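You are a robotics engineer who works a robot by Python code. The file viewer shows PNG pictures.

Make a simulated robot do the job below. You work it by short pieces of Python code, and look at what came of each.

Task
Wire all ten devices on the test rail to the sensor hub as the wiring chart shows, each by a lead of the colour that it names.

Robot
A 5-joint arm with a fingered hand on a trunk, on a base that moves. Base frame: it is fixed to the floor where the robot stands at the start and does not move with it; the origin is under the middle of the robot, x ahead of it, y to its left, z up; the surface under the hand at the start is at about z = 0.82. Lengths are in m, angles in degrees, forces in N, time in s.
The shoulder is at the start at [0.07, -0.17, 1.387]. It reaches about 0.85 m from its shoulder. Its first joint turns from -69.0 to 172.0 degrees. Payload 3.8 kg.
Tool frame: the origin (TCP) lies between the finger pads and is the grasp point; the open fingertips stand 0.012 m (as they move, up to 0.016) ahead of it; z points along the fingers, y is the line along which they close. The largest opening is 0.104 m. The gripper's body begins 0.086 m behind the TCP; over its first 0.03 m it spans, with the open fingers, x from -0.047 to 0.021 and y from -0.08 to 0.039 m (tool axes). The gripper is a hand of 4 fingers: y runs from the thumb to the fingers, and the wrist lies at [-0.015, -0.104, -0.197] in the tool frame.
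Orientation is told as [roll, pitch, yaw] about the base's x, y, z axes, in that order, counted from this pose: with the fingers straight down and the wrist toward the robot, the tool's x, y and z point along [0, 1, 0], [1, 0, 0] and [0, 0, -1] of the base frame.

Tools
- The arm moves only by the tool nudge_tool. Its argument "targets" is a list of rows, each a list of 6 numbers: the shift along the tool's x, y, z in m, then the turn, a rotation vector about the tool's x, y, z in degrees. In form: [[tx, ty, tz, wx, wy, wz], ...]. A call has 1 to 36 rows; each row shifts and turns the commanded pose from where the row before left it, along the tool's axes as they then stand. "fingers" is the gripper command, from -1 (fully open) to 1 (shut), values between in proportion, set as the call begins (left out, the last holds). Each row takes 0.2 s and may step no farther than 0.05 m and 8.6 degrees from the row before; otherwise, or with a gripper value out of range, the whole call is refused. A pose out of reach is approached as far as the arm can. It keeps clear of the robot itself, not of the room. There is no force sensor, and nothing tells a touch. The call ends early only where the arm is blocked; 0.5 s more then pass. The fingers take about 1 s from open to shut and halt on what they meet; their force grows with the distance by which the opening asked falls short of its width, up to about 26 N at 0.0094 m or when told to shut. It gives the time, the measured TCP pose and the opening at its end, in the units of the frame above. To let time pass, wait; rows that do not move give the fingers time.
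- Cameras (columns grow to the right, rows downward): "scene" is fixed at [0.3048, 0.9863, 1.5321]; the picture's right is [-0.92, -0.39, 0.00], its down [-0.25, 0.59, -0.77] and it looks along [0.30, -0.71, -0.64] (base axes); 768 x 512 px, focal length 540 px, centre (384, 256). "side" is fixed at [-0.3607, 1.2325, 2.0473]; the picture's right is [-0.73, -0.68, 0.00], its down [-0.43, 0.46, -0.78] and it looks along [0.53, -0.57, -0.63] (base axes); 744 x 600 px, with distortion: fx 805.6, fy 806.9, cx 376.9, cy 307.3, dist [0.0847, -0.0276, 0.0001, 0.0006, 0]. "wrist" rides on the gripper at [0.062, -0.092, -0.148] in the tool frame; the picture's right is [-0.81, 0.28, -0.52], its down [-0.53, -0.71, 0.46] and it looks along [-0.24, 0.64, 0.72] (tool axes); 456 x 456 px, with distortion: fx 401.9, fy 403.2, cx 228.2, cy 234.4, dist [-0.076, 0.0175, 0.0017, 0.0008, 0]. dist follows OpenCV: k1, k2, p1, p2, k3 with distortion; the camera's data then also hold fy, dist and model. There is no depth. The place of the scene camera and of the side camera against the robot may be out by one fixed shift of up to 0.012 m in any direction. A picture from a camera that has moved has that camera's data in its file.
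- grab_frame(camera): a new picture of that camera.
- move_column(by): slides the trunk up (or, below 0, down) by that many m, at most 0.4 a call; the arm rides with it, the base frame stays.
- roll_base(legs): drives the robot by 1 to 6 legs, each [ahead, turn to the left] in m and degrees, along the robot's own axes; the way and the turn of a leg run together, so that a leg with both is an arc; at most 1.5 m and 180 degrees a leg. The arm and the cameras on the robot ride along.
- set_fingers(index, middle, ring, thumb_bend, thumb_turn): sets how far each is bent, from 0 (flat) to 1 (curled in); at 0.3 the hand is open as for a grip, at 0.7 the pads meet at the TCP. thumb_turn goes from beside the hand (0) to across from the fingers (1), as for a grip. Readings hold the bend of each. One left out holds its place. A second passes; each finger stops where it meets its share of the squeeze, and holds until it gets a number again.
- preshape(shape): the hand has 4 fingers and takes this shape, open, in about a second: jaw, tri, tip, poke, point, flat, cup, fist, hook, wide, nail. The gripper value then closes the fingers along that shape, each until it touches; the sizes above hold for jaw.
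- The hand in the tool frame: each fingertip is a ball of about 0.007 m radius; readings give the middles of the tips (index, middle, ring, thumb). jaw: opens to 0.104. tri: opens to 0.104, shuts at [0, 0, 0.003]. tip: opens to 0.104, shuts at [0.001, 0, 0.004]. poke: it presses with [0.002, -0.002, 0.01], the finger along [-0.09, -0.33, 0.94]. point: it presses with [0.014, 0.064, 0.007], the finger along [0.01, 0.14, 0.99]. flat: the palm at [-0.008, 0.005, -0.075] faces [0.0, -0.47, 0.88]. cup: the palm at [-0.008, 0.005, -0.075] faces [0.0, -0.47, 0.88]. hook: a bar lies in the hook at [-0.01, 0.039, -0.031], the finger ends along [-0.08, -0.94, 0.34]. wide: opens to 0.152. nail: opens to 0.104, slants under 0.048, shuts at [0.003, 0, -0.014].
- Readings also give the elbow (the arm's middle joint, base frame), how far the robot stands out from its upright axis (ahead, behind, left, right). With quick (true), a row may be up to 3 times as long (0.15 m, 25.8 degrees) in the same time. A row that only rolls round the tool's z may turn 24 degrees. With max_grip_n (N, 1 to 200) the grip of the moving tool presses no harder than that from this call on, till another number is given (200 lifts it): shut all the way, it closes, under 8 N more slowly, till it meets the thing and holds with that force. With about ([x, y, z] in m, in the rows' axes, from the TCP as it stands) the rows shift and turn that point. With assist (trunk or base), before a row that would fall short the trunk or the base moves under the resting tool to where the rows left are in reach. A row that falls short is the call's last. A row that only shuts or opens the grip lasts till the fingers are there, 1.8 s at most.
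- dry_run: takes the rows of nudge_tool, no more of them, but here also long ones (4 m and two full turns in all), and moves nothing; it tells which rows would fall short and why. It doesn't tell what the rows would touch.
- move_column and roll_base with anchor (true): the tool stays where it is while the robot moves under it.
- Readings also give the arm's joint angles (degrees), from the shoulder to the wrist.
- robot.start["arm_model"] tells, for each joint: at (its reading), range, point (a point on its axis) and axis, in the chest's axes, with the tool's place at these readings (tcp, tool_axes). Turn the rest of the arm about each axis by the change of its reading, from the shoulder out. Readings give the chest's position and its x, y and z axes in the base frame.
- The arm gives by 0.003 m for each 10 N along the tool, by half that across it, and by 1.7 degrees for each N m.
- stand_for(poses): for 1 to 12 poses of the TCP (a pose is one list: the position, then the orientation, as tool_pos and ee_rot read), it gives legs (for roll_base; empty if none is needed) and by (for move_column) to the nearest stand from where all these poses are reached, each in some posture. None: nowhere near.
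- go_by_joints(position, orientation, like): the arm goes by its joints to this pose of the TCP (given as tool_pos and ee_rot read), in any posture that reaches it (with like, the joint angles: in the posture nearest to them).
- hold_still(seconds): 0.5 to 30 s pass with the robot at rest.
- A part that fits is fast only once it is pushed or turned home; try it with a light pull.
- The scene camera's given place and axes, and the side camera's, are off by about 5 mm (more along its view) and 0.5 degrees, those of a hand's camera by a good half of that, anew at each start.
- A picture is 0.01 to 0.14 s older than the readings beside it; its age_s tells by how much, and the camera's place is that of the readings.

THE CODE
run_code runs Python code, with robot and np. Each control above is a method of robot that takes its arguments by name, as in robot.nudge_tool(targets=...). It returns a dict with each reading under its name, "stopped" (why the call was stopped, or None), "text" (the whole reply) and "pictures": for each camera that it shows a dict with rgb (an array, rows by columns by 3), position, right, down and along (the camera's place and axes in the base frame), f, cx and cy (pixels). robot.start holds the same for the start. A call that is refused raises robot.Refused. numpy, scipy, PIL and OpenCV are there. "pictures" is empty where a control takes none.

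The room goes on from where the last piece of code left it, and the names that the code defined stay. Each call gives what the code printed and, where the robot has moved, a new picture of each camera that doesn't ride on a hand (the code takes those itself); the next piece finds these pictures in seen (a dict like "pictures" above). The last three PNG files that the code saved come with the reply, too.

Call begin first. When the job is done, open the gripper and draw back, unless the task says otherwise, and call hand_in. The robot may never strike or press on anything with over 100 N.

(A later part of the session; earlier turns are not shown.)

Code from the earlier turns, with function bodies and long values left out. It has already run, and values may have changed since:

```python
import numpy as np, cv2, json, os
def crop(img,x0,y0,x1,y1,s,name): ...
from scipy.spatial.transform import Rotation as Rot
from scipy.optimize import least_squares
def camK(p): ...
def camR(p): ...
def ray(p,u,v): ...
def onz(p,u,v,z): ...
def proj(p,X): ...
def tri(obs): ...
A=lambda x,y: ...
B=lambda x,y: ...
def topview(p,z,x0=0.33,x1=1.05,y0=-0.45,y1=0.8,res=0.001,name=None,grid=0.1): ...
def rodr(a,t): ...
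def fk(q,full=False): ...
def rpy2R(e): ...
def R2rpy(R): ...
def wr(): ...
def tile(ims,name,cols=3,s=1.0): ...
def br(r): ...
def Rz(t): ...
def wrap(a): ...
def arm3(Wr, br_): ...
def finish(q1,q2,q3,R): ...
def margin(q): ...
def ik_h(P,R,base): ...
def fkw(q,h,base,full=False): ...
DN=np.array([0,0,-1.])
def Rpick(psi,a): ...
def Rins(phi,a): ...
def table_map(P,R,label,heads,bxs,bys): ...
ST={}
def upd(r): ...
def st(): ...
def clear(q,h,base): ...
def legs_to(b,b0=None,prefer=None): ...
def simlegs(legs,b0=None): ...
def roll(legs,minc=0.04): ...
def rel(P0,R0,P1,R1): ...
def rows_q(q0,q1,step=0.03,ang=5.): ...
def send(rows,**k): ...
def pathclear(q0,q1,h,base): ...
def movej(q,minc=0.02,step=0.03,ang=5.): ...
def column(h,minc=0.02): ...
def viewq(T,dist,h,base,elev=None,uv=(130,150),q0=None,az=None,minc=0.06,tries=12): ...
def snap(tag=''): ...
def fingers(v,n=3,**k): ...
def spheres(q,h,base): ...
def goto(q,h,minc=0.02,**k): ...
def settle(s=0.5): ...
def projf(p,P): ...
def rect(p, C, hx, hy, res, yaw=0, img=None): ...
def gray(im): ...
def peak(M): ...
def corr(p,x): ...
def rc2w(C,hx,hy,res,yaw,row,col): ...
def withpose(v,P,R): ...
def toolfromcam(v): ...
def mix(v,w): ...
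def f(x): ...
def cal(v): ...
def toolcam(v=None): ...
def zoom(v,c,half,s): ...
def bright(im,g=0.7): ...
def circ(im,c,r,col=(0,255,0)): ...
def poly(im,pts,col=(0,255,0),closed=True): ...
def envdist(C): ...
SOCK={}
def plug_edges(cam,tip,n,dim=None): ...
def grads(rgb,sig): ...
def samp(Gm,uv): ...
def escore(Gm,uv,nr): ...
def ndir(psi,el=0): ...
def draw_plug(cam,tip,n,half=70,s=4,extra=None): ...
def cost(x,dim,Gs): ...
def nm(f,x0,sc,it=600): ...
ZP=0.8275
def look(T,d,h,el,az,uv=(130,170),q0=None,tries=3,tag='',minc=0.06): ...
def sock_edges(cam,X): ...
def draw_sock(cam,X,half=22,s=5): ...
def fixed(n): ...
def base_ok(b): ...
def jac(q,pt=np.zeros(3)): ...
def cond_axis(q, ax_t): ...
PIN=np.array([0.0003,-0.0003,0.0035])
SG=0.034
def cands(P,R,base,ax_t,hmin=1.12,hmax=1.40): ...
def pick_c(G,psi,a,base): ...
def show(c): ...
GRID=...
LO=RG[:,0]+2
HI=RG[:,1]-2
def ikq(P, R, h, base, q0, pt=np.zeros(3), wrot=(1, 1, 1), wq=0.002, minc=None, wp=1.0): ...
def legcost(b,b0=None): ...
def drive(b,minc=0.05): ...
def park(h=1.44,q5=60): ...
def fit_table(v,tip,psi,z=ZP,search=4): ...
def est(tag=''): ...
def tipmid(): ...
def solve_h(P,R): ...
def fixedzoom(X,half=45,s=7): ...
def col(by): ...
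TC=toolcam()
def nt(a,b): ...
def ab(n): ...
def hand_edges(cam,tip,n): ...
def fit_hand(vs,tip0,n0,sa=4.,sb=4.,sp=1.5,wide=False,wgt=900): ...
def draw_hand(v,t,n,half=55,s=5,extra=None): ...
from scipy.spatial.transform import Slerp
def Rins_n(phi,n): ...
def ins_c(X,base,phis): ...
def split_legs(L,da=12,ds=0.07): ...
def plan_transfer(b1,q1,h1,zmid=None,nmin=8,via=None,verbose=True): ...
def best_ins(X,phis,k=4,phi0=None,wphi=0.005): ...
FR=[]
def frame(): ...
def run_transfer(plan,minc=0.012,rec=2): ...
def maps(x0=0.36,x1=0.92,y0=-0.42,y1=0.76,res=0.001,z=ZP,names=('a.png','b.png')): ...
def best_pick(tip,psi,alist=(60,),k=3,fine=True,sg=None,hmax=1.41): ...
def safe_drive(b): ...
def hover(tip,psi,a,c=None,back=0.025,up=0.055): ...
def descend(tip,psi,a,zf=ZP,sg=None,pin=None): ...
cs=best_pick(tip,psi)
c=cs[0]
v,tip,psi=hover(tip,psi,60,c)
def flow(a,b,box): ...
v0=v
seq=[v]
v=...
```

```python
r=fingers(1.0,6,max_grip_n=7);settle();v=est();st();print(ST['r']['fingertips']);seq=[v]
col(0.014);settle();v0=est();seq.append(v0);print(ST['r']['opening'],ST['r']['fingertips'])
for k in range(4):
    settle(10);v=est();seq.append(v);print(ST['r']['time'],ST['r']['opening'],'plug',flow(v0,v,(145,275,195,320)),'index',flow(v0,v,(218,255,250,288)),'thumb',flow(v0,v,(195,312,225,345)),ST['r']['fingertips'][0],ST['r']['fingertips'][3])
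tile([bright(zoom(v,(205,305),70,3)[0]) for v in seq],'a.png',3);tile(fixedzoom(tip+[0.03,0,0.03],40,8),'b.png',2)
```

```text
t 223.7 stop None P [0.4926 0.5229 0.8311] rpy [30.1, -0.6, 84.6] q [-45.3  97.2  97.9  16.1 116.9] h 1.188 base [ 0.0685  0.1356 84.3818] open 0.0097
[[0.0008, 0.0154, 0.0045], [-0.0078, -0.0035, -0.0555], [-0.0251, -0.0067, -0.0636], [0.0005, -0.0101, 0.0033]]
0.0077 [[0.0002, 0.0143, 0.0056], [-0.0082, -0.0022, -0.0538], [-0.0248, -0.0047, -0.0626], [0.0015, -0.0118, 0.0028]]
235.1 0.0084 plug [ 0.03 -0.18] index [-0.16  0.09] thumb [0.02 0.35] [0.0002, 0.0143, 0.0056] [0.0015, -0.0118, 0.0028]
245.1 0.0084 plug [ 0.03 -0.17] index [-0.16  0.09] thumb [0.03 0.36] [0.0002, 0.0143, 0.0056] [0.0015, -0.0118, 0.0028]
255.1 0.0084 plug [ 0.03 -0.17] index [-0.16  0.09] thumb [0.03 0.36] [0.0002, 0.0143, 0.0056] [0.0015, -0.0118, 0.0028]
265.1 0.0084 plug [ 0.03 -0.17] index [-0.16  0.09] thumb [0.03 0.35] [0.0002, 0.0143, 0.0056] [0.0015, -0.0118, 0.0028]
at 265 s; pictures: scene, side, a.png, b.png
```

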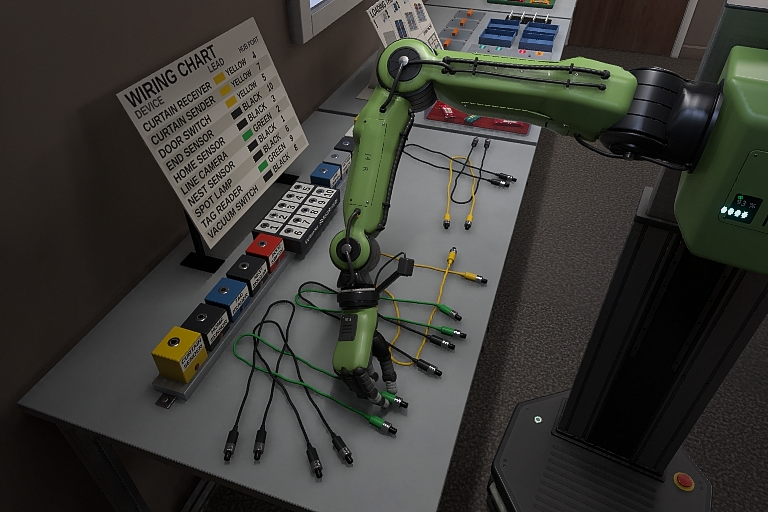

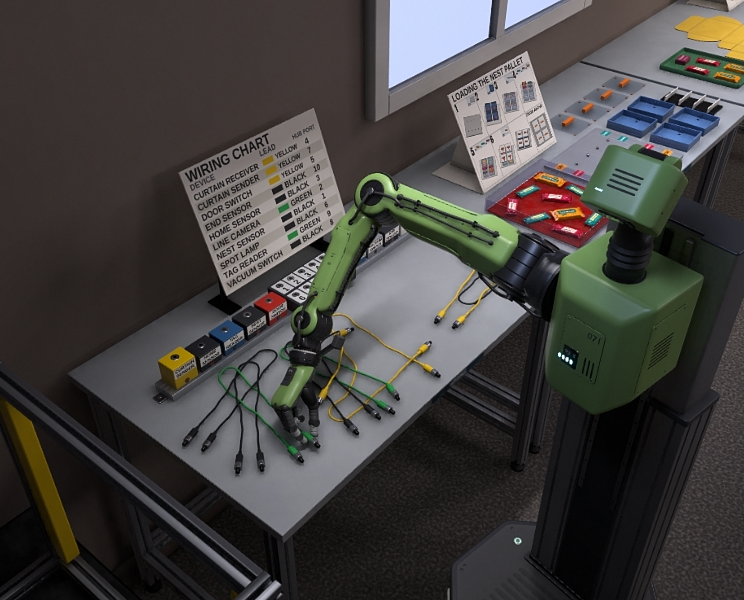

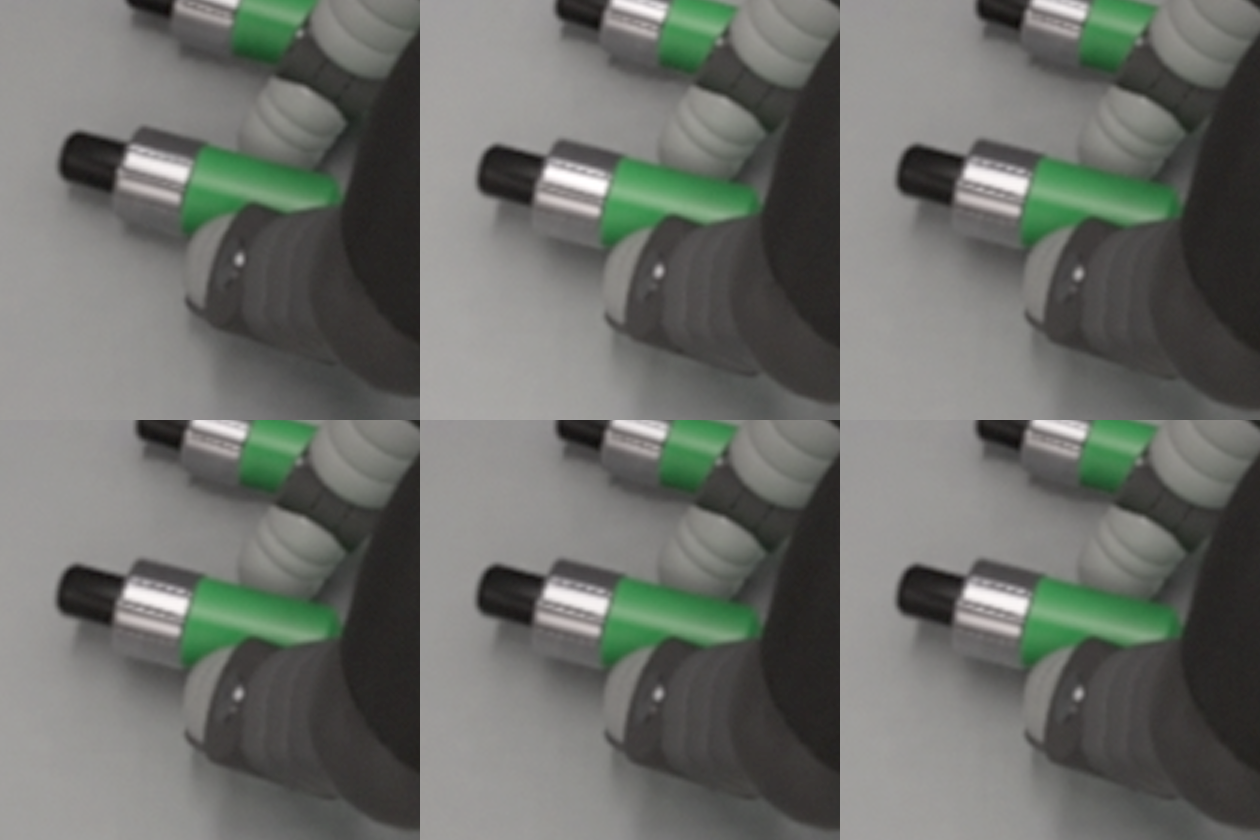

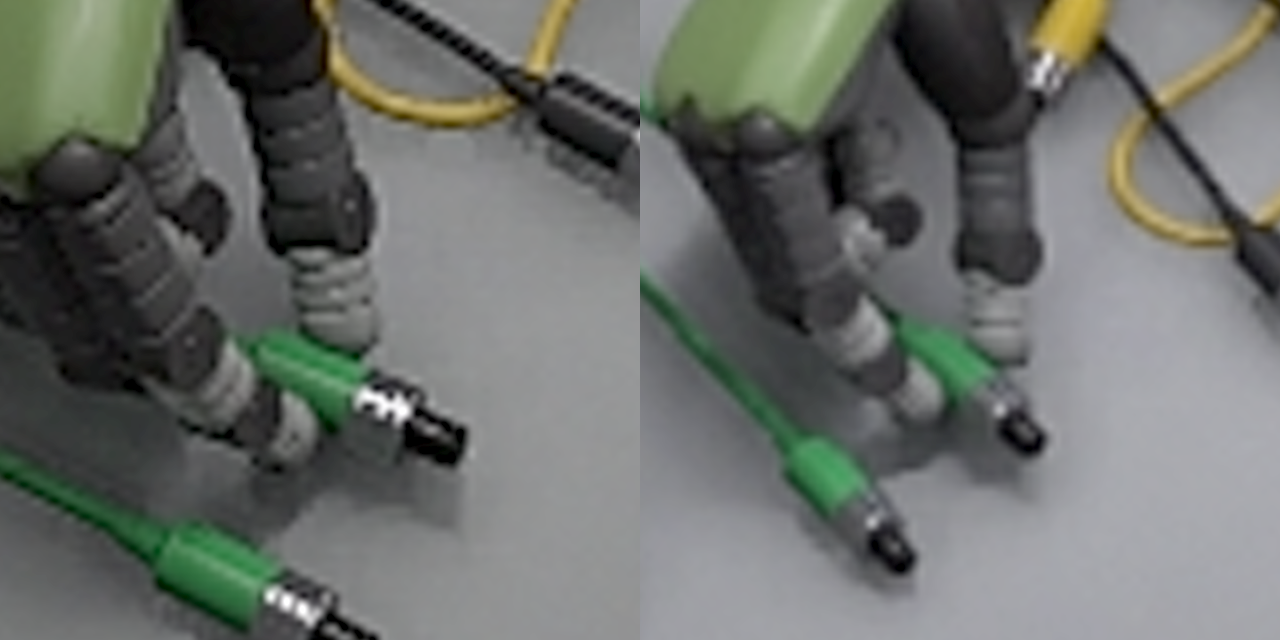

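```python
def rep(tag):
    v=est();seq.append(v);print(tag,ST['r']['time'],ST['r']['opening'],'plug',flow(v0,v,(150,280,195,315)),'index',flow(v0,v,(222,258,250,285)),'thumb',flow(v0,v,(200,315,225,345)),ST['r']['fingertips'][0],ST['r']['fingertips'][3],ST['r']['stopped'])
seq=[v0];col(0.012);rep('up')
qa=ST['q'].copy()
for k in range(3):
    for dq in ([1.5,0,0,-3,8],[0,1.5,2,0,-8],[0,0,0,0,0])*2: movej(qa+dq,-0.02,step=0.02)
    rep('arm')
for k in range(2):
    for l in ([0,-4],[0,4],[0.03,0],[-0.03,0]): upd(robot.roll_base(legs=[l]))
    rep('base')
tile([bright(zoom(v,(205,305),70,2.5)[0]) for v in seq],'a.png',4)
```

```text
up 266.0 0.0084 plug [ 0.34 -0.46] index [-0.04  0.2 ] thumb [-0.02  0.73] [0.0002, 0.0143, 0.0056] [0.0015, -0.0118, 0.0028] None
arm 271.7 0.0084 plug [ 0.05 -0.17] index [-0.05  0.16] thumb [0.06 0.8 ] [0.0002, 0.0143, 0.0056] [0.0015, -0.0118, 0.0028] None
arm 278.0 0.0075 plug [-0.51 -3.27] index [-0.4  0.2] thumb [-2.29 -1.28] [0.0002, 0.0143, 0.0056] [0.002, -0.0124, 0.0032] None
arm 284.1 0.0088 plug [-0.9 -1.6] index [ 0.71 -0.11] thumb [-1.07 -0.04] [0.0015, 0.0134, 0.005] [0.0003, -0.0111, 0.0028] None
base 289.3 0.0076 plug [ 0.57 -2.58] index [0.93 0.06] thumb [ 0.04 -1.61] [-0.0002, 0.0138, 0.0054] [0.0011, -0.012, 0.0025] None
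base 294.5 0.0095 plug [ 0.47 -0.84] index [1.59 0.05] thumb [0.7  0.16] [0.0008, 0.0139, 0.0049] [-0.0005, -0.0121, 0.0032] None
at 294 s; pictures: scene, side, a.png
```

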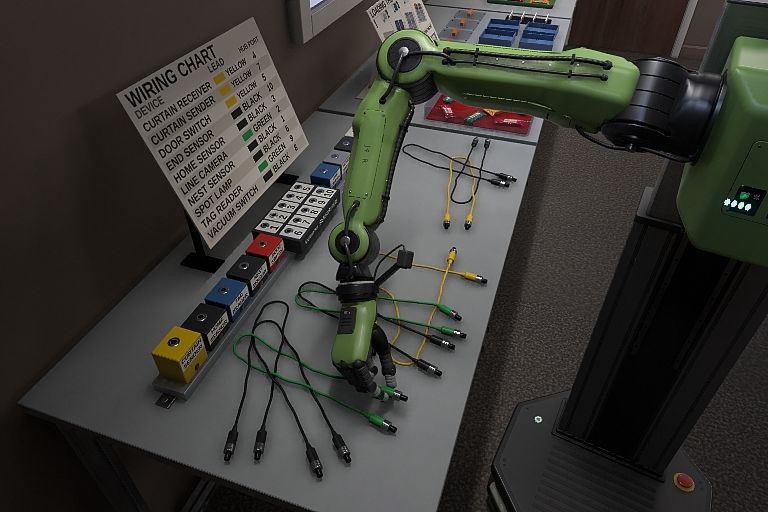

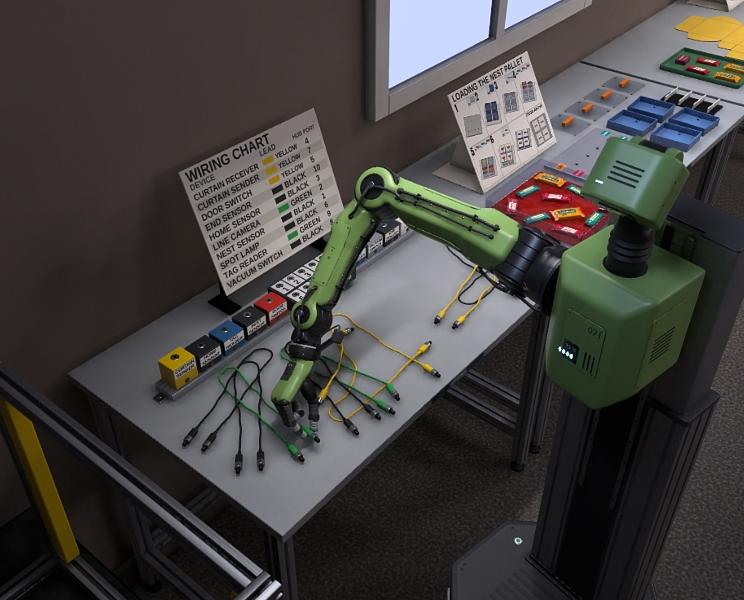

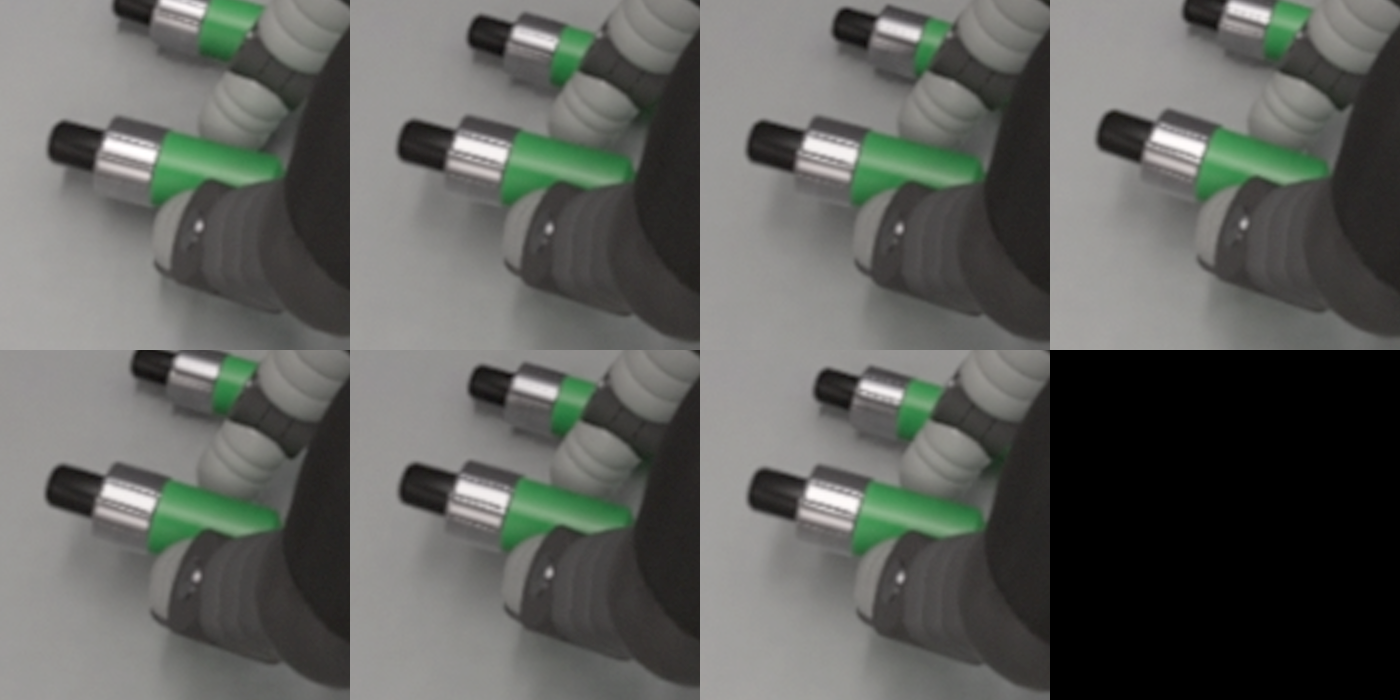

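```python
HT,HN,s_=fit_hand([seq[-1]],np.array([0.029,0.001,0.022]),nt(58,2),5,5,1.5);print(HT,ab(HN),HT-SG*HN,s_)
def plugmask():
    m=np.zeros((456,456),np.uint8);uv,_,G_=plug_edges(TC,HT,HN)
    for gs in ((0,3),(1,4,5)): cv2.fillConvexPoly(m,cv2.convexHull(uv[np.isin(G_,gs)].astype('f4')).astype(np.int32),1)
    return m
MON=[]
def monitor(tag=''):
    global HT,HN
    v=cal(snap(tag));t,n,s_=fit_hand([v],HT,HN,3,3,1.0);d=(t-HT0)*1000;MON.append(draw_hand(v,t,n,60,2.5))
    print(tag,'open',ST['r']['opening'],'dtip',np.round(d,1),'ab',np.round(ab(n),1),'dG',np.round((t-SG*n-HT0+SG*HN0)*1000,1),'s %.3f'%s_)
    if ST['r']['opening']<0.004: raise RuntimeError('lost')
    HT,HN=t,n
    if np.linalg.norm(t-SG*n-HT0+SG*HN0)>0.003 or np.linalg.norm(d)>9: raise RuntimeError('slipping')
def run_transfer(plan,minc=0.012,rec=2,mon=True):
    while plan:
        p_=plan[0]
        if abs(p_['leg'][0])>1e-4 or abs(p_['leg'][1])>0.05:
            r=roll([list(map(float,p_['leg']))],minc);p_['leg']=[0,0]
            if r['stopped']: raise RuntimeError(r['stopped'])
        if p_['h']>ST['h']+0.004: column(p_['h'])
        r=movej(p_['q'],minc,step=0.015,ang=4.)
        if r['stopped']: raise RuntimeError(r['stopped'])
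        if p_['h']<ST['h']-0.004: column(p_['h'],minc)
        plan.pop(0)
        if rec and len(plan)%rec==0: frame()
        if mon: monitor(str(len(plan)))
def best_ins(X,phis,k=3,phi0=None,wphi=0.005):
    b0=ST['base'];loc=[tuple(b0+[s*np.cos(np.radians(b0[2])),s*np.sin(np.radians(b0[2])),t]) for s in np.arange(-0.4,0.41,0.05) for t in range(-60,61,10)]
    cs=[c for b in GRID+[b for b in loc if base_ok(b) and 0<=b[2]<=135] for c in ins_c(X,b,phis)]
    for c in cs: c['tot']=c['score']-legcost(c['base'])-(0 if phi0 is None else wphi*abs(c['phi']-phi0))-1.0*max(0,1.22-c['h'])
    cs.sort(key=lambda c:-c['tot'])
    for c in cs[:k]: show(c)
    return cs
HT0,HN0=HT.copy(),HN.copy()
cs=best_ins(SOCK['tag'],[-15,-5,5,15,25],phi0=5);c=cs[0]
col(0.04);FR=[];MON=[]
plan=plan_transfer(c['base'],c['q'],c['h']+0.045,zmid=0.95)
```

```text
[0.0272 0.0012 0.0219] (np.float64(57.445142044736556), np.float64(1.3822295208989703)) [-0.0014  0.0003  0.0037] 0.26337814328113857
{'score': np.float64(1.0), 'base': array([ 0.069,  0.138, 74.07 ]), 'h': np.float64(1.238), 'q': array([  8.523,  51.462,  84.952, -52.984, -10.425]), 'k': np.float64(0.489), 'kr': np.float64(0.18), 'cl': np.float64(0.143), 'phi': np.int64(-15), 'tot': np.float64(0.86)}
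{'score': np.float64(0.998), 'base': array([ 0.074,  0.188, 64.07 ]), 'h': np.float64(1.36), 'q': array([ 10.514,  35.685,  69.855, -25.573, -30.317]), 'k': np.float64(0.501), 'kr': np.float64(0.112), 'cl': np.float64(0.157), 'phi': np.int64(-5), 'tot': np.float64(0.843)}
{'score': np.float64(0.92), 'base': array([ 0.069,  0.138, 74.07 ]), 'h': np.float64(1.315), 'q': array([  4.145,  48.   ,  74.817, -32.435, -14.302]), 'k': np.float64(0.54), 'kr': np.float64(0.172), 'cl': np.float64(0.157), 'phi': np.int64(-5), 'tot': np.float64(0.83)}
[  0. -10.] [-30.  74. 110.  -4.  90.] h1.26 P [0.54 0.5  0.93] swing [0.55 0.44 0.89] er [-29.   1.   3.] c 0.062 0.066
[0 0] [-33.  88. 109.  -9.  88.] h1.26 P [0.58 0.5  0.94] swing [0.54 0.5  0.93] er [-23.  -3.  -1.] c 0.087 0.091
[0 0] [-37.  98. 108. -14.  87.] h1.26 P [0.62 0.5  0.95] swing [0.58 0.5  0.94] er [-18.  -4.  -2.] c 0.104 0.108
[0 0] [-39. 101. 105. -19.  83.] h1.27 P [0.66 0.49 0.95] swing [0.62 0.5  0.95] er [-16.  -3.  -2.] c 0.113 0.115
[0 0] [-42. 104. 101. -20.  78.] h1.27 P [0.7  0.48 0.95] swing [0.66 0.49 0.95] er [-14.  -0.  -4.] c 0.115 0.100
[0 0] [-19.  72.  99. -28.  41.] h1.28 P [0.74 0.47 0.95] swing [0.7  0.48 0.95] er [-22.  -0.   6.] c 0.100 0.066
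[0 0] [ -1.  56.  95. -49.   6.] h1.28 P [0.78 0.47 0.96] swing [0.74 0.47 0.95] er [-8. -5.  6.] c 0.066 0.060
[0 0] [  9.  51.  85. -53. -10.] h1.28 P [0.82 0.46 0.96] swing [0.78 0.47 0.96] er [0. 0. 0.] c 0.060 0.064
at 296 s; pictures: scene, side
```

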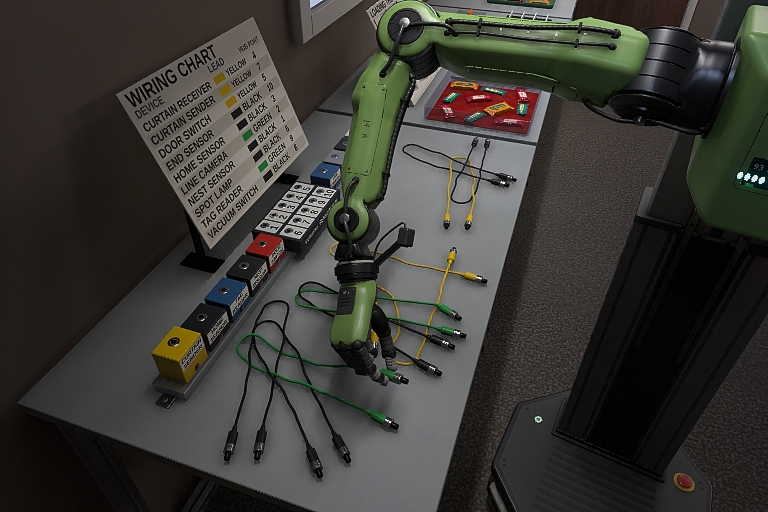

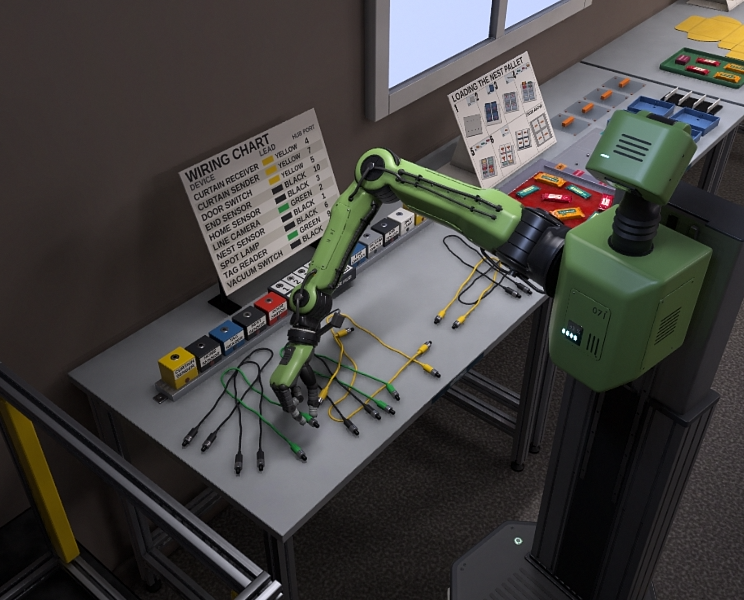

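```python
def plan_transfer(b1,q1,h1,zmid=None,nmin=7,via=None,verbose=True,minc=0.06):
    b0=ST['base'].copy();q=ST['q'].copy();h0=ST['h'];P0,R0=fkw(q,h0,b0);P1,R1=fkw(q1,h1,b1)
    L=split_legs(legs_to(b1)) if (np.linalg.norm(np.array(b1[:2])-b0[:2])>0.008 or abs(wrap(b1[2]-b0[2]))>0.5) else []
    L=L+[[0,0]]*max(2,nmin-len(L));N=len(L);sl=Slerp([0,1],Rot.from_matrix([R0,R1]));b=b0;plan=[];h=h0
    zmid=max(P0[2],P1[2]) if zmid is None else zmid
    for i,l in enumerate(L):
        s=(i+1)/N;bs=simlegs([l],b);c1=min(clear(q,h,x) for x in bs);b=bs[-1];Pa=fkw(q,h,b)[0];hn=h0+(h1-h0)*s
        P=P0+(P1-P0)*s if via is None else (1-s)**2*P0+2*s*(1-s)*np.array(via)+s*s*P1
        P[2]=max(P[2],P[2]+(zmid-P[2])*min(1,3*min(s,1-s)))
        R=sl(s).as_matrix();qn,ep,er=ikq(P,R,hn,b,q+(q1-q)/(N-i),wrot=(.1,.1,.1),wq=0.2,minc=minc,wp=0.3)
        if i==N-1: qn=np.array(q1,float);ep=er=np.zeros(3)
        c2=pathclear(q,qn,max(h,hn),b);Ps=np.array([fkw(q+(qn-q)*u,max(h,hn),b)[0] for u in np.linspace(0,1,7)]+[Pa])
        plan.append(dict(leg=l,q=qn,h=hn,b=b,c=min(c1,c2),Ps=Ps,dq=np.abs(qn-q).max()))
        if verbose: print(np.round(l,2),np.round(qn),'h%.2f'%hn,'P',np.round(fkw(qn,hn,b)[0],2),'swing',np.round(Pa,2),'er',np.round(er),'c %.3f %.3f'%(c1,c2))
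        q=qn;h=hn
    return plan
c=cs[2];plan=plan_transfer(c['base'],c['q'],c['h']+0.045,zmid=0.94)
assert min(p_['c'] for p_ in plan)>0.03
try: run_transfer(plan)
finally:
    tile(FR,'a.png',2);tile(MON,'b.png',4)
```

```text
[  0. -10.] [-27.  65. 104.   2.  92.] h1.27 P [0.54 0.5  0.92] swing [0.55 0.44 0.89] er [-34.  12.  10.] c 0.062 0.077
[0 0] [-25.  67. 103.  -3.  74.] h1.28 P [0.59 0.5  0.94] swing [0.54 0.5  0.92] er [-33.   3.   6.] c 0.085 0.094
[0 0] [-23.  66. 101.  -9.  56.] h1.30 P [0.63 0.49 0.94] swing [0.59 0.5  0.94] er [-30.  -3.   5.] c 0.094 0.098
[0 0] [-19.  62.  97. -16.  38.] h1.31 P [0.68 0.48 0.94] swing [0.63 0.49 0.94] er [-25.  -6.   7.] c 0.098 0.100
[0 0] [-13.  56.  92. -23.  21.] h1.33 P [0.73 0.48 0.94] swing [0.68 0.48 0.94] er [-18.  -7.   8.] c 0.100 0.068
[0 0] [ -5.  52.  86. -30.   1.] h1.34 P [0.77 0.47 0.96] swing [0.73 0.48 0.94] er [-8. -6.  4.] c 0.068 0.060
[0 0] [  4.  48.  75. -32. -14.] h1.36 P [0.82 0.46 0.96] swing [0.77 0.47 0.96] er [0. 0. 0.] c 0.060 0.067
6 open 0.0087 dtip [ 1.3  1.1 -2.4] ab [61.5  3.2] dG [ 0.1  0.  -0.3] s 0.232
5 open 0.0087 dtip [ 1.   0.6 -2.2] ab [60.7  2.5] dG [ 0.1 -0.1 -0.5] s 0.230
4 open 0.0087 dtip [ 1.3  0.6 -3. ] ab [61.8  2.8] dG [ 0.  -0.2 -0.7] s 0.233
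3 open 0.0087 dtip [ 2.1  1.1 -4.6] ab [65.1  4.5] dG [-0.  -0.7 -0.6] s 0.255
2 open 0.0087 dtip [ 2.7  1.2 -6. ] ab [67.6  5.2] dG [ 0.1 -1.  -0.6] s 0.255
1 open 0.0087 dtip [ 3.6  2.  -8.4] ab [72.1  7. ] dG [ 0.2 -1.3 -0.5] s 0.198
Traceback (most recent call last):
  File "code35", line 20, in <module>
    try: run_transfer(plan)
         ~~~~~~~~~~~~^^^^^^
  File "code34", line 27, in run_transfer
    if mon: monitor(str(len(plan)))
            ~~~~~~~^^^^^^^^^^^^^^^^
  File "code34", line 14, in monitor
    if np.linalg.norm(t-SG*n-HT0+SG*HN0)>0.003 or np.linalg.norm(d)>9: raise RuntimeError('slipping')
                                                                       ^^^^^^^^^^^^^^^^^^^^^^^^^^^^^^
RuntimeError: slipping
at 313 s; pictures: scene, side, a.png, b.png
```

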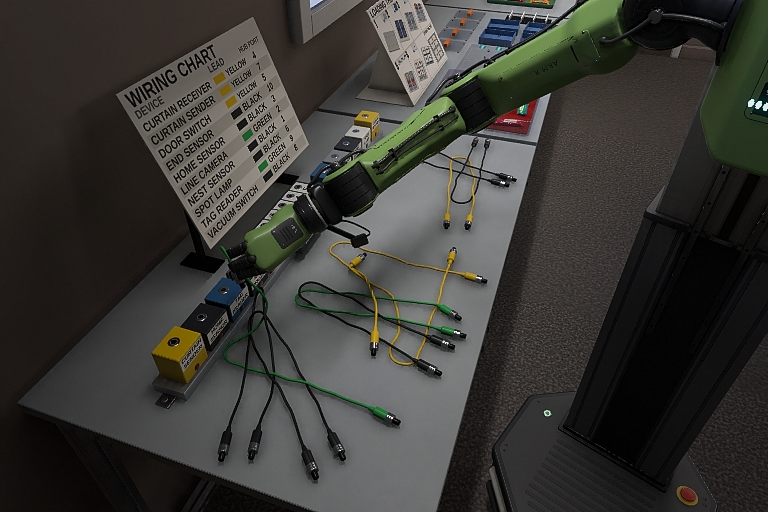

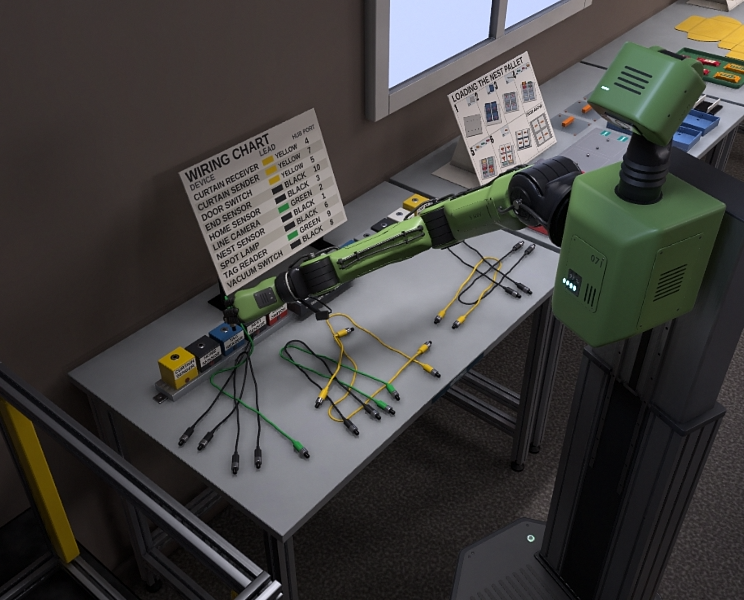

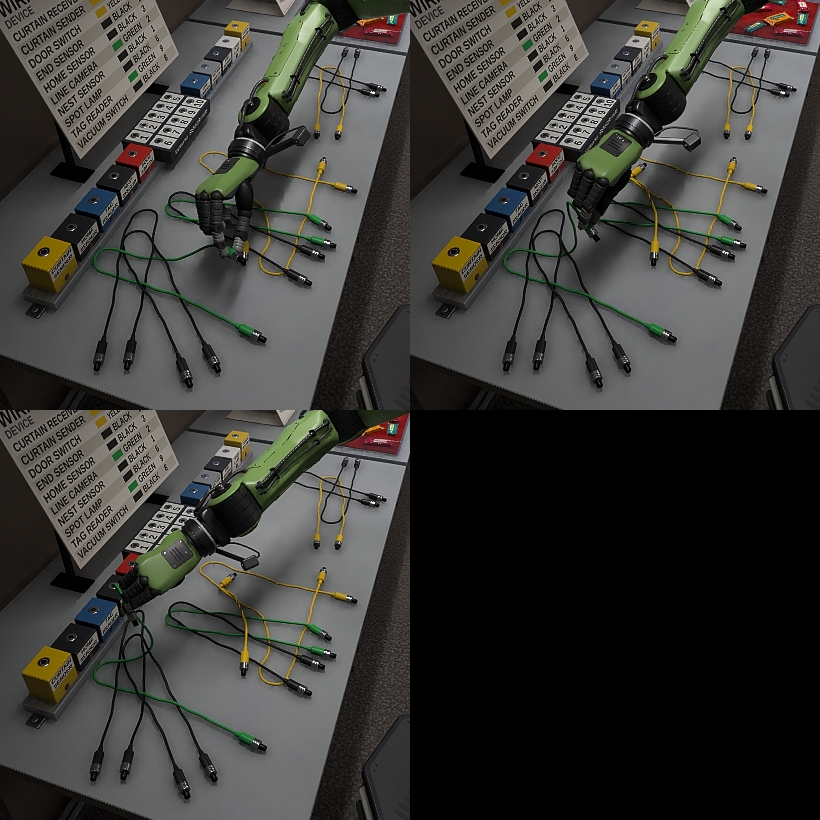

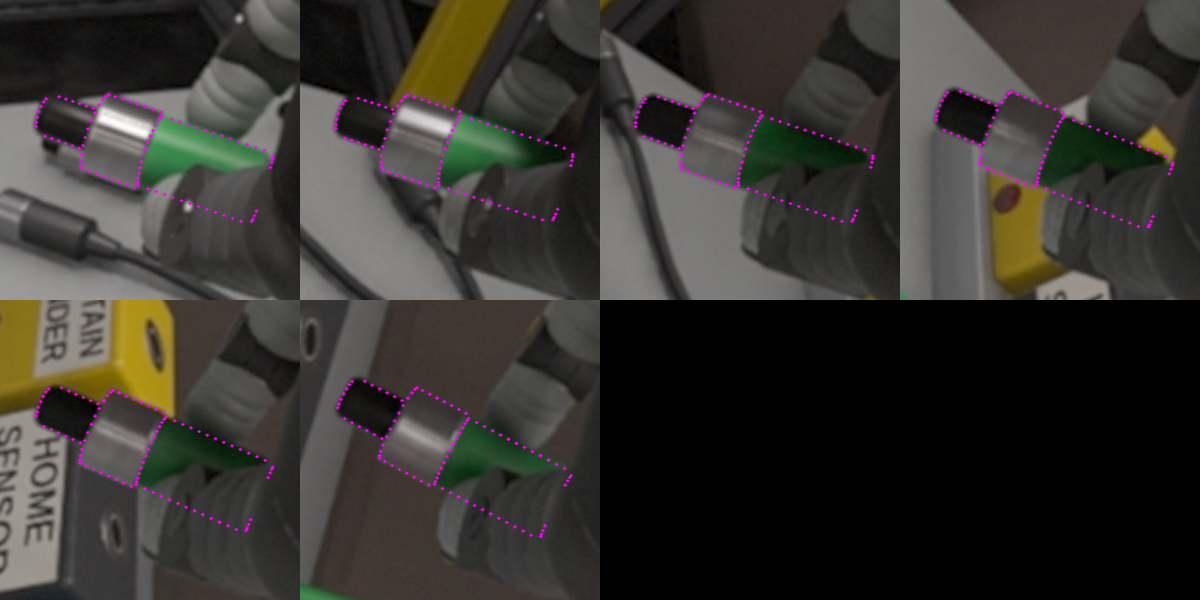

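```python
MON=[]
def hfit(tag='',sb=1.0,b0=None,wide=False):
    global HT,HN
    v=est(tag);G0=HT0-SG*HN0;n0=nt(ab(HN)[0],ab(HN0)[1] if b0 is None else b0)
    t,n,s_=fit_hand([v],G0+SG*n0,n0,8,sb,1.0,wide=wide);HT,HN=t,n;MON.append(draw_hand(v,t,n,60,2.5))
    print(tag,'t',ST['r']['time'],'open',ST['r']['opening'],'tip',np.round(t*1000,1),'ab',np.round(ab(n),1),'G',np.round((t-SG*n)*1000,1),'s %.3f'%s_,'world n',np.round(v['Rm']@n,2));return v
v=hfit('a',wide=True);settle(3);hfit('b');settle(6);hfit('c')
tile(MON,'b.png',4,1.3);tile(fixedzoom(ST['P'],50,6)+[cv2.resize(bright(v['rgb']),(600,600))],'a.png',3,0.85)
```

```text
a t 312.6 open 0.0087 tip [31.9  2.  12. ] ab [77.1  2.8] G [-1.2  0.3  4.4] s 0.194 world n [-0.42  0.17 -0.89]
b t 315.6 open 0.0087 tip [32.   1.9 11.8] ab [77.2  2.8] G [-1.1  0.2  4.3] s 0.191 world n [-0.43  0.17 -0.89]
c t 321.6 open 0.0087 tip [32.   1.9 11.8] ab [77.2  2.8] G [-1.1  0.2  4.3] s 0.194 world n [-0.43  0.17 -0.89]
at 322 s; pictures: scene, side, b.png, a.png
```

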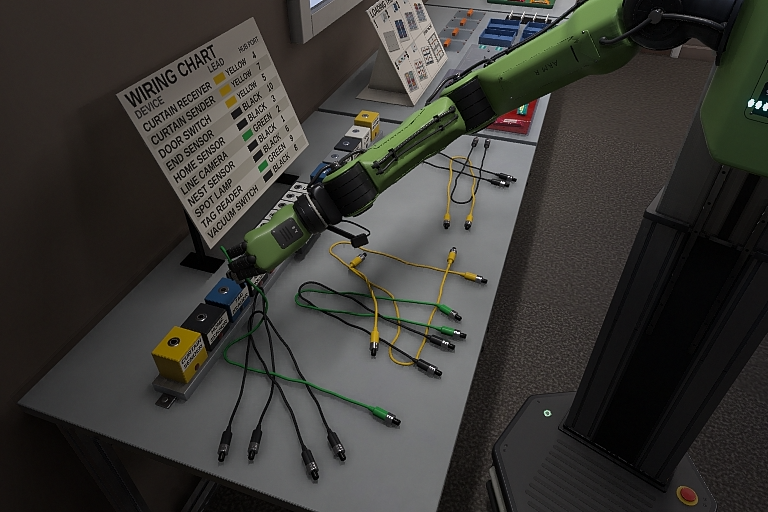

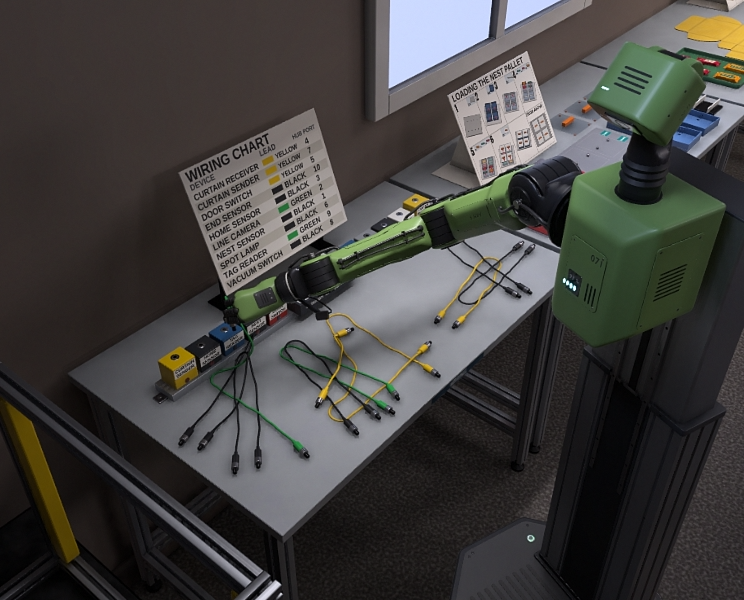

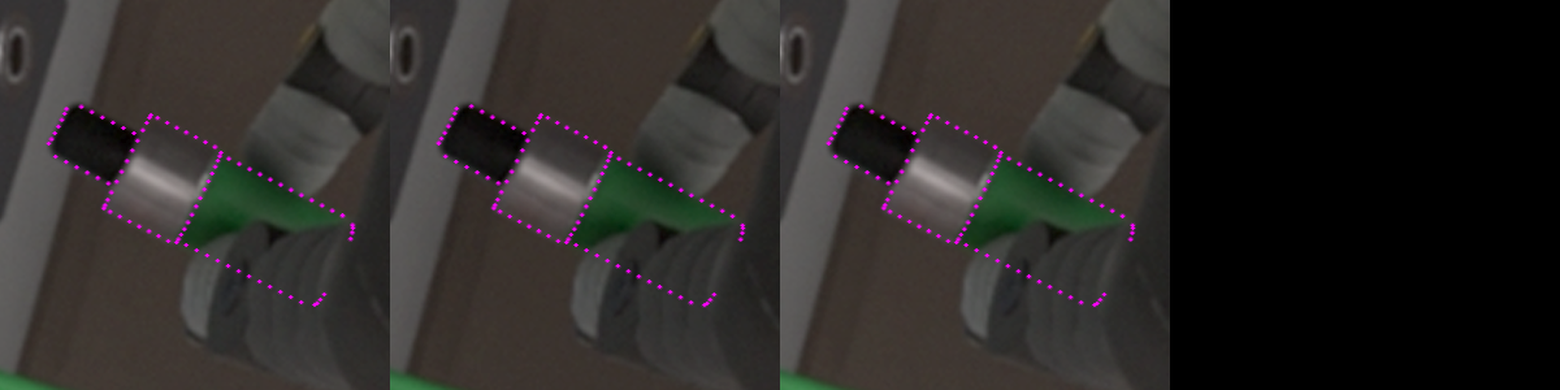

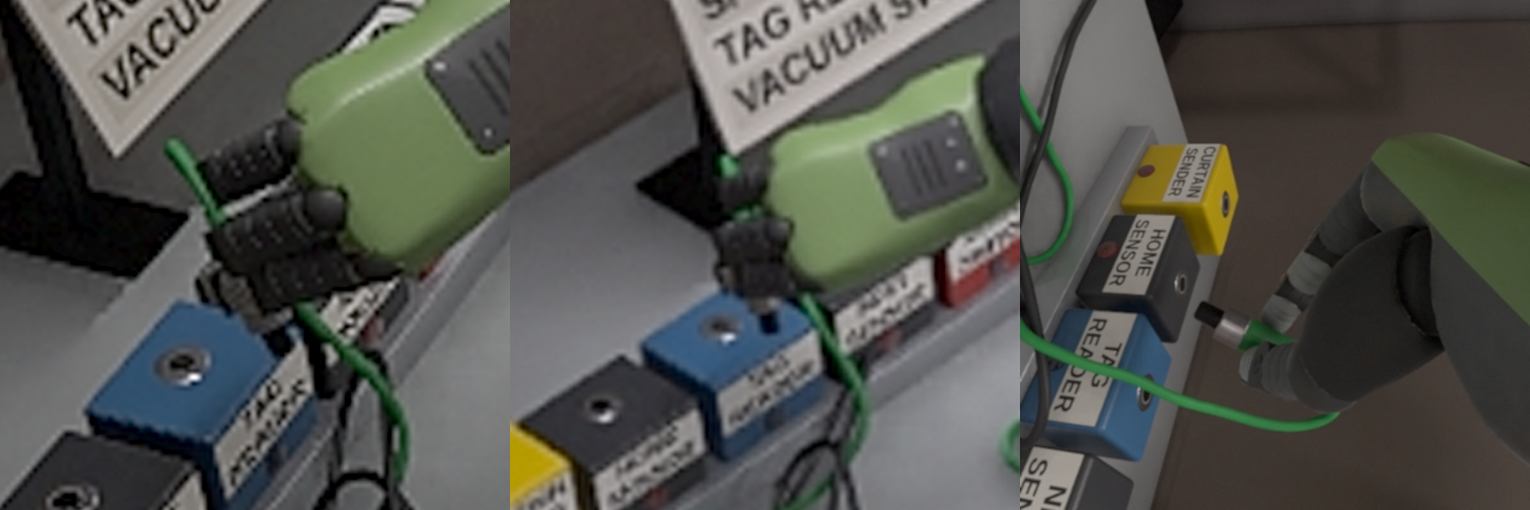

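```python
MON=[]
fingers(1.0,4,max_grip_n=12);settle();hfit('12N',sb=2);print(ST['r']['fingertips'])
settle(4);hfit('12N',sb=2);print(ST['r']['fingertips'])
tile(MON,'b.png',4,1.3)
for ph in range(-30,31,10):
    R=Rins_n(ph,HN)
    for h,q,sl in ik_h(SOCK['tag']-R@HT,R,ST['base']): print(ph,round(h,3),np.round(q),np.round(cond_axis(q,HN),2),np.round(envdist(spheres(q,h-0.011,ST['base'])[0])-spheres(q,h,ST['base'])[1],3))
```

```text
12N t 323.0 open 0.0093 tip [31.8  2.  11.8] ab [77.4  3.5] G [-1.3 -0.1  4.4] s 0.198 world n [-0.43  0.18 -0.89]
[[0.0005, 0.0137, 0.0046], [-0.0087, -0.0028, -0.0571], [-0.025, -0.0042, -0.065], [0.0016, -0.0107, 0.003]]
12N t 327.0 open 0.0093 tip [31.8  2.  11.8] ab [77.4  3.6] G [-1.3 -0.1  4.4] s 0.198 world n [-0.43  0.18 -0.88]
[[0.0005, 0.0137, 0.0046], [-0.0087, -0.0028, -0.0571], [-0.025, -0.0042, -0.065], [0.0016, -0.0107, 0.003]]
-10 1.058 [  8.  67. 102. -63. -17.] [0.7  0.21] [0.011 0.014 0.016 0.03  0.026 0.044 0.044 0.086 0.035 0.102 0.01  0.013 0.029 0.047 0.065 0.089 0.106 0.067]
20 1.386 [  8.  41.  42.  22. -44.] [0.66 0.21] [0.011 0.013 0.023 0.02  0.026 0.045 0.038 0.06  0.035 0.097 0.01  0.013 0.233 0.2   0.167 0.14  0.386 0.309]
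30 1.277 [ -8.  58.  66.  16. -27.] [0.66 0.4 ] [0.011 0.014 0.024 0.018 0.026 0.045 0.033 0.048 0.029 0.075 0.01  0.013 0.191 0.169 0.146 0.128 0.302 0.246]
at 327 s; pictures: scene, side, b.png
```

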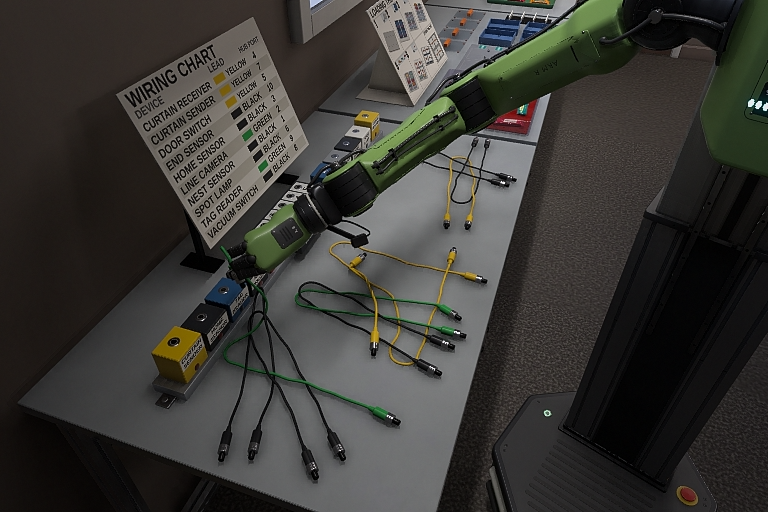

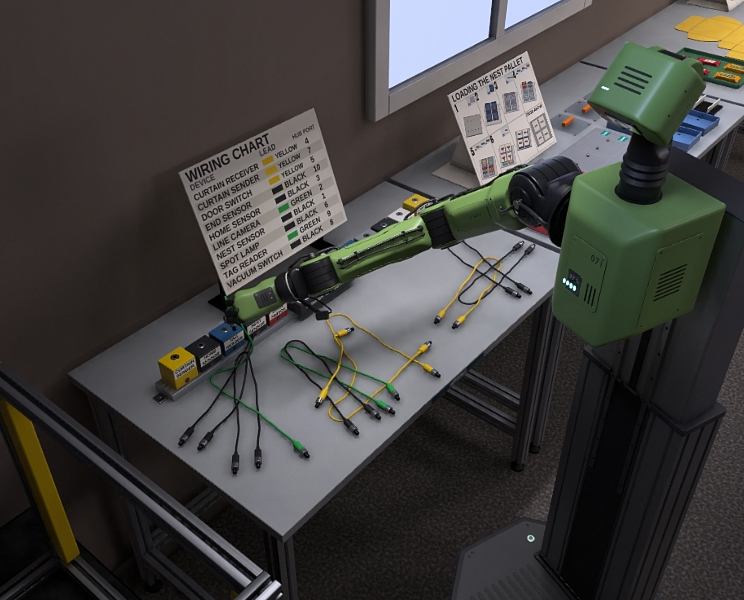

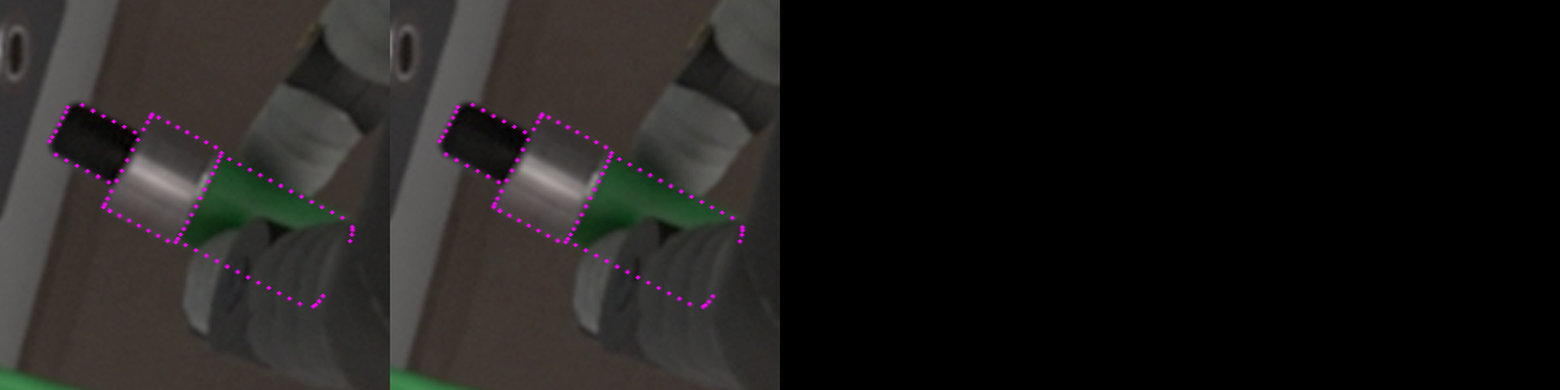

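```python
def ik_axis(X,h=None,q0=None,tilt=None,off=True):
    h=ST['h'] if h is None else h;q0=ST['q'] if q0 is None else q0;d=DN if tilt is None else tilt
    dP,dR=(ST['dP'],ST['dR']) if off else (np.zeros(3),np.eye(3))
    def f(q):
        p,R=fkw(q,h,ST['base']);R=dR.T@R;return np.r_[(p-dP+R@HT-X)*1000,(R@HN-d)*57.3*0.7,0.001*(q-q0)]
    s=least_squares(f,np.clip(q0,LO+.1,HI-.1),bounds=(LO,HI),x_scale=10.);assert np.abs(s.fun[:6]).max()<1.0,('ik_axis',s.fun[:6],s.x);return s.x
def phi_now(): z=ST['R'][:,2];return np.degrees(np.arctan2(z[1],z[0]))
MON=[];X=SOCK['tag']
R=Rins_n(22,HN);h,q,_=ik_h(X-R@HT,R,ST['base'])[0];print(h,q)
plan=plan_transfer(ST['base'],q,h+0.035,nmin=3,minc=0.04)
for p_ in plan: run_transfer([p_],rec=0,mon=False);settle();v=hfit(sb=1,b0=2.8)
st();print(phi_now(),v['Pm']+v['Rm']@HT-X)
tile(MON,'b.png',4,1.3);tile(fixedzoom(X+[0,0,0.03],40,7.5)+[cv2.resize(bright(v['rgb']),(600,600))],'a.png',3,0.85)
```

```text
1.360283657742866 [  2.9605  44.0247  50.5084  18.3241 -40.0123]
[0 0] [ -5.  51.  77. -14. -12.] h1.36 P [0.79 0.46 0.96] swing [0.77 0.47 0.96] er [-2.  1. -3.] c 0.057 0.058
[0 0] [ -3.  48.  66.   3. -26.] h1.38 P [0.81 0.46 0.96] swing [0.79 0.46 0.96] er [-3.  1. -3.] c 0.058 0.059
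[0 0] [  3.  44.  51.  18. -40.] h1.40 P [0.82 0.46 0.95] swing [0.81 0.46 0.96] er [0. 0. 0.] c 0.059 0.056
 t 329.7 open 0.0093 tip [31.8  1.9 11.9] ab [77.   3.2] G [-1.3 -0.   4.3] s 0.188 world n [-0.31  0.06 -0.95]
 t 332.5 open 0.0093 tip [31.8  1.8 11.7] ab [77.1  3.1] G [-1.3 -0.   4.1] s 0.198 world n [-0.15 -0.   -0.99]
 t 334.9 open 0.0087 tip [31.3  1.4 13. ] ab [74.7  2.7] G [-1.4 -0.3  4.1] s 0.171 world n [ 0.05  0.   -1.  ]
t 334.9 stop None P [0.8225 0.4597 0.9548] rpy [-77.5, 3.6, 111.8] q [  3.2  44.   50.4  18.2 -40.2] h 1.3957 base [ 0.0712  0.1373 73.9791] open 0.0087
21.002475750970632 [ 0.0037 -0.0001  0.0356]
at 335 s; pictures: scene, side, b.png, a.png
```

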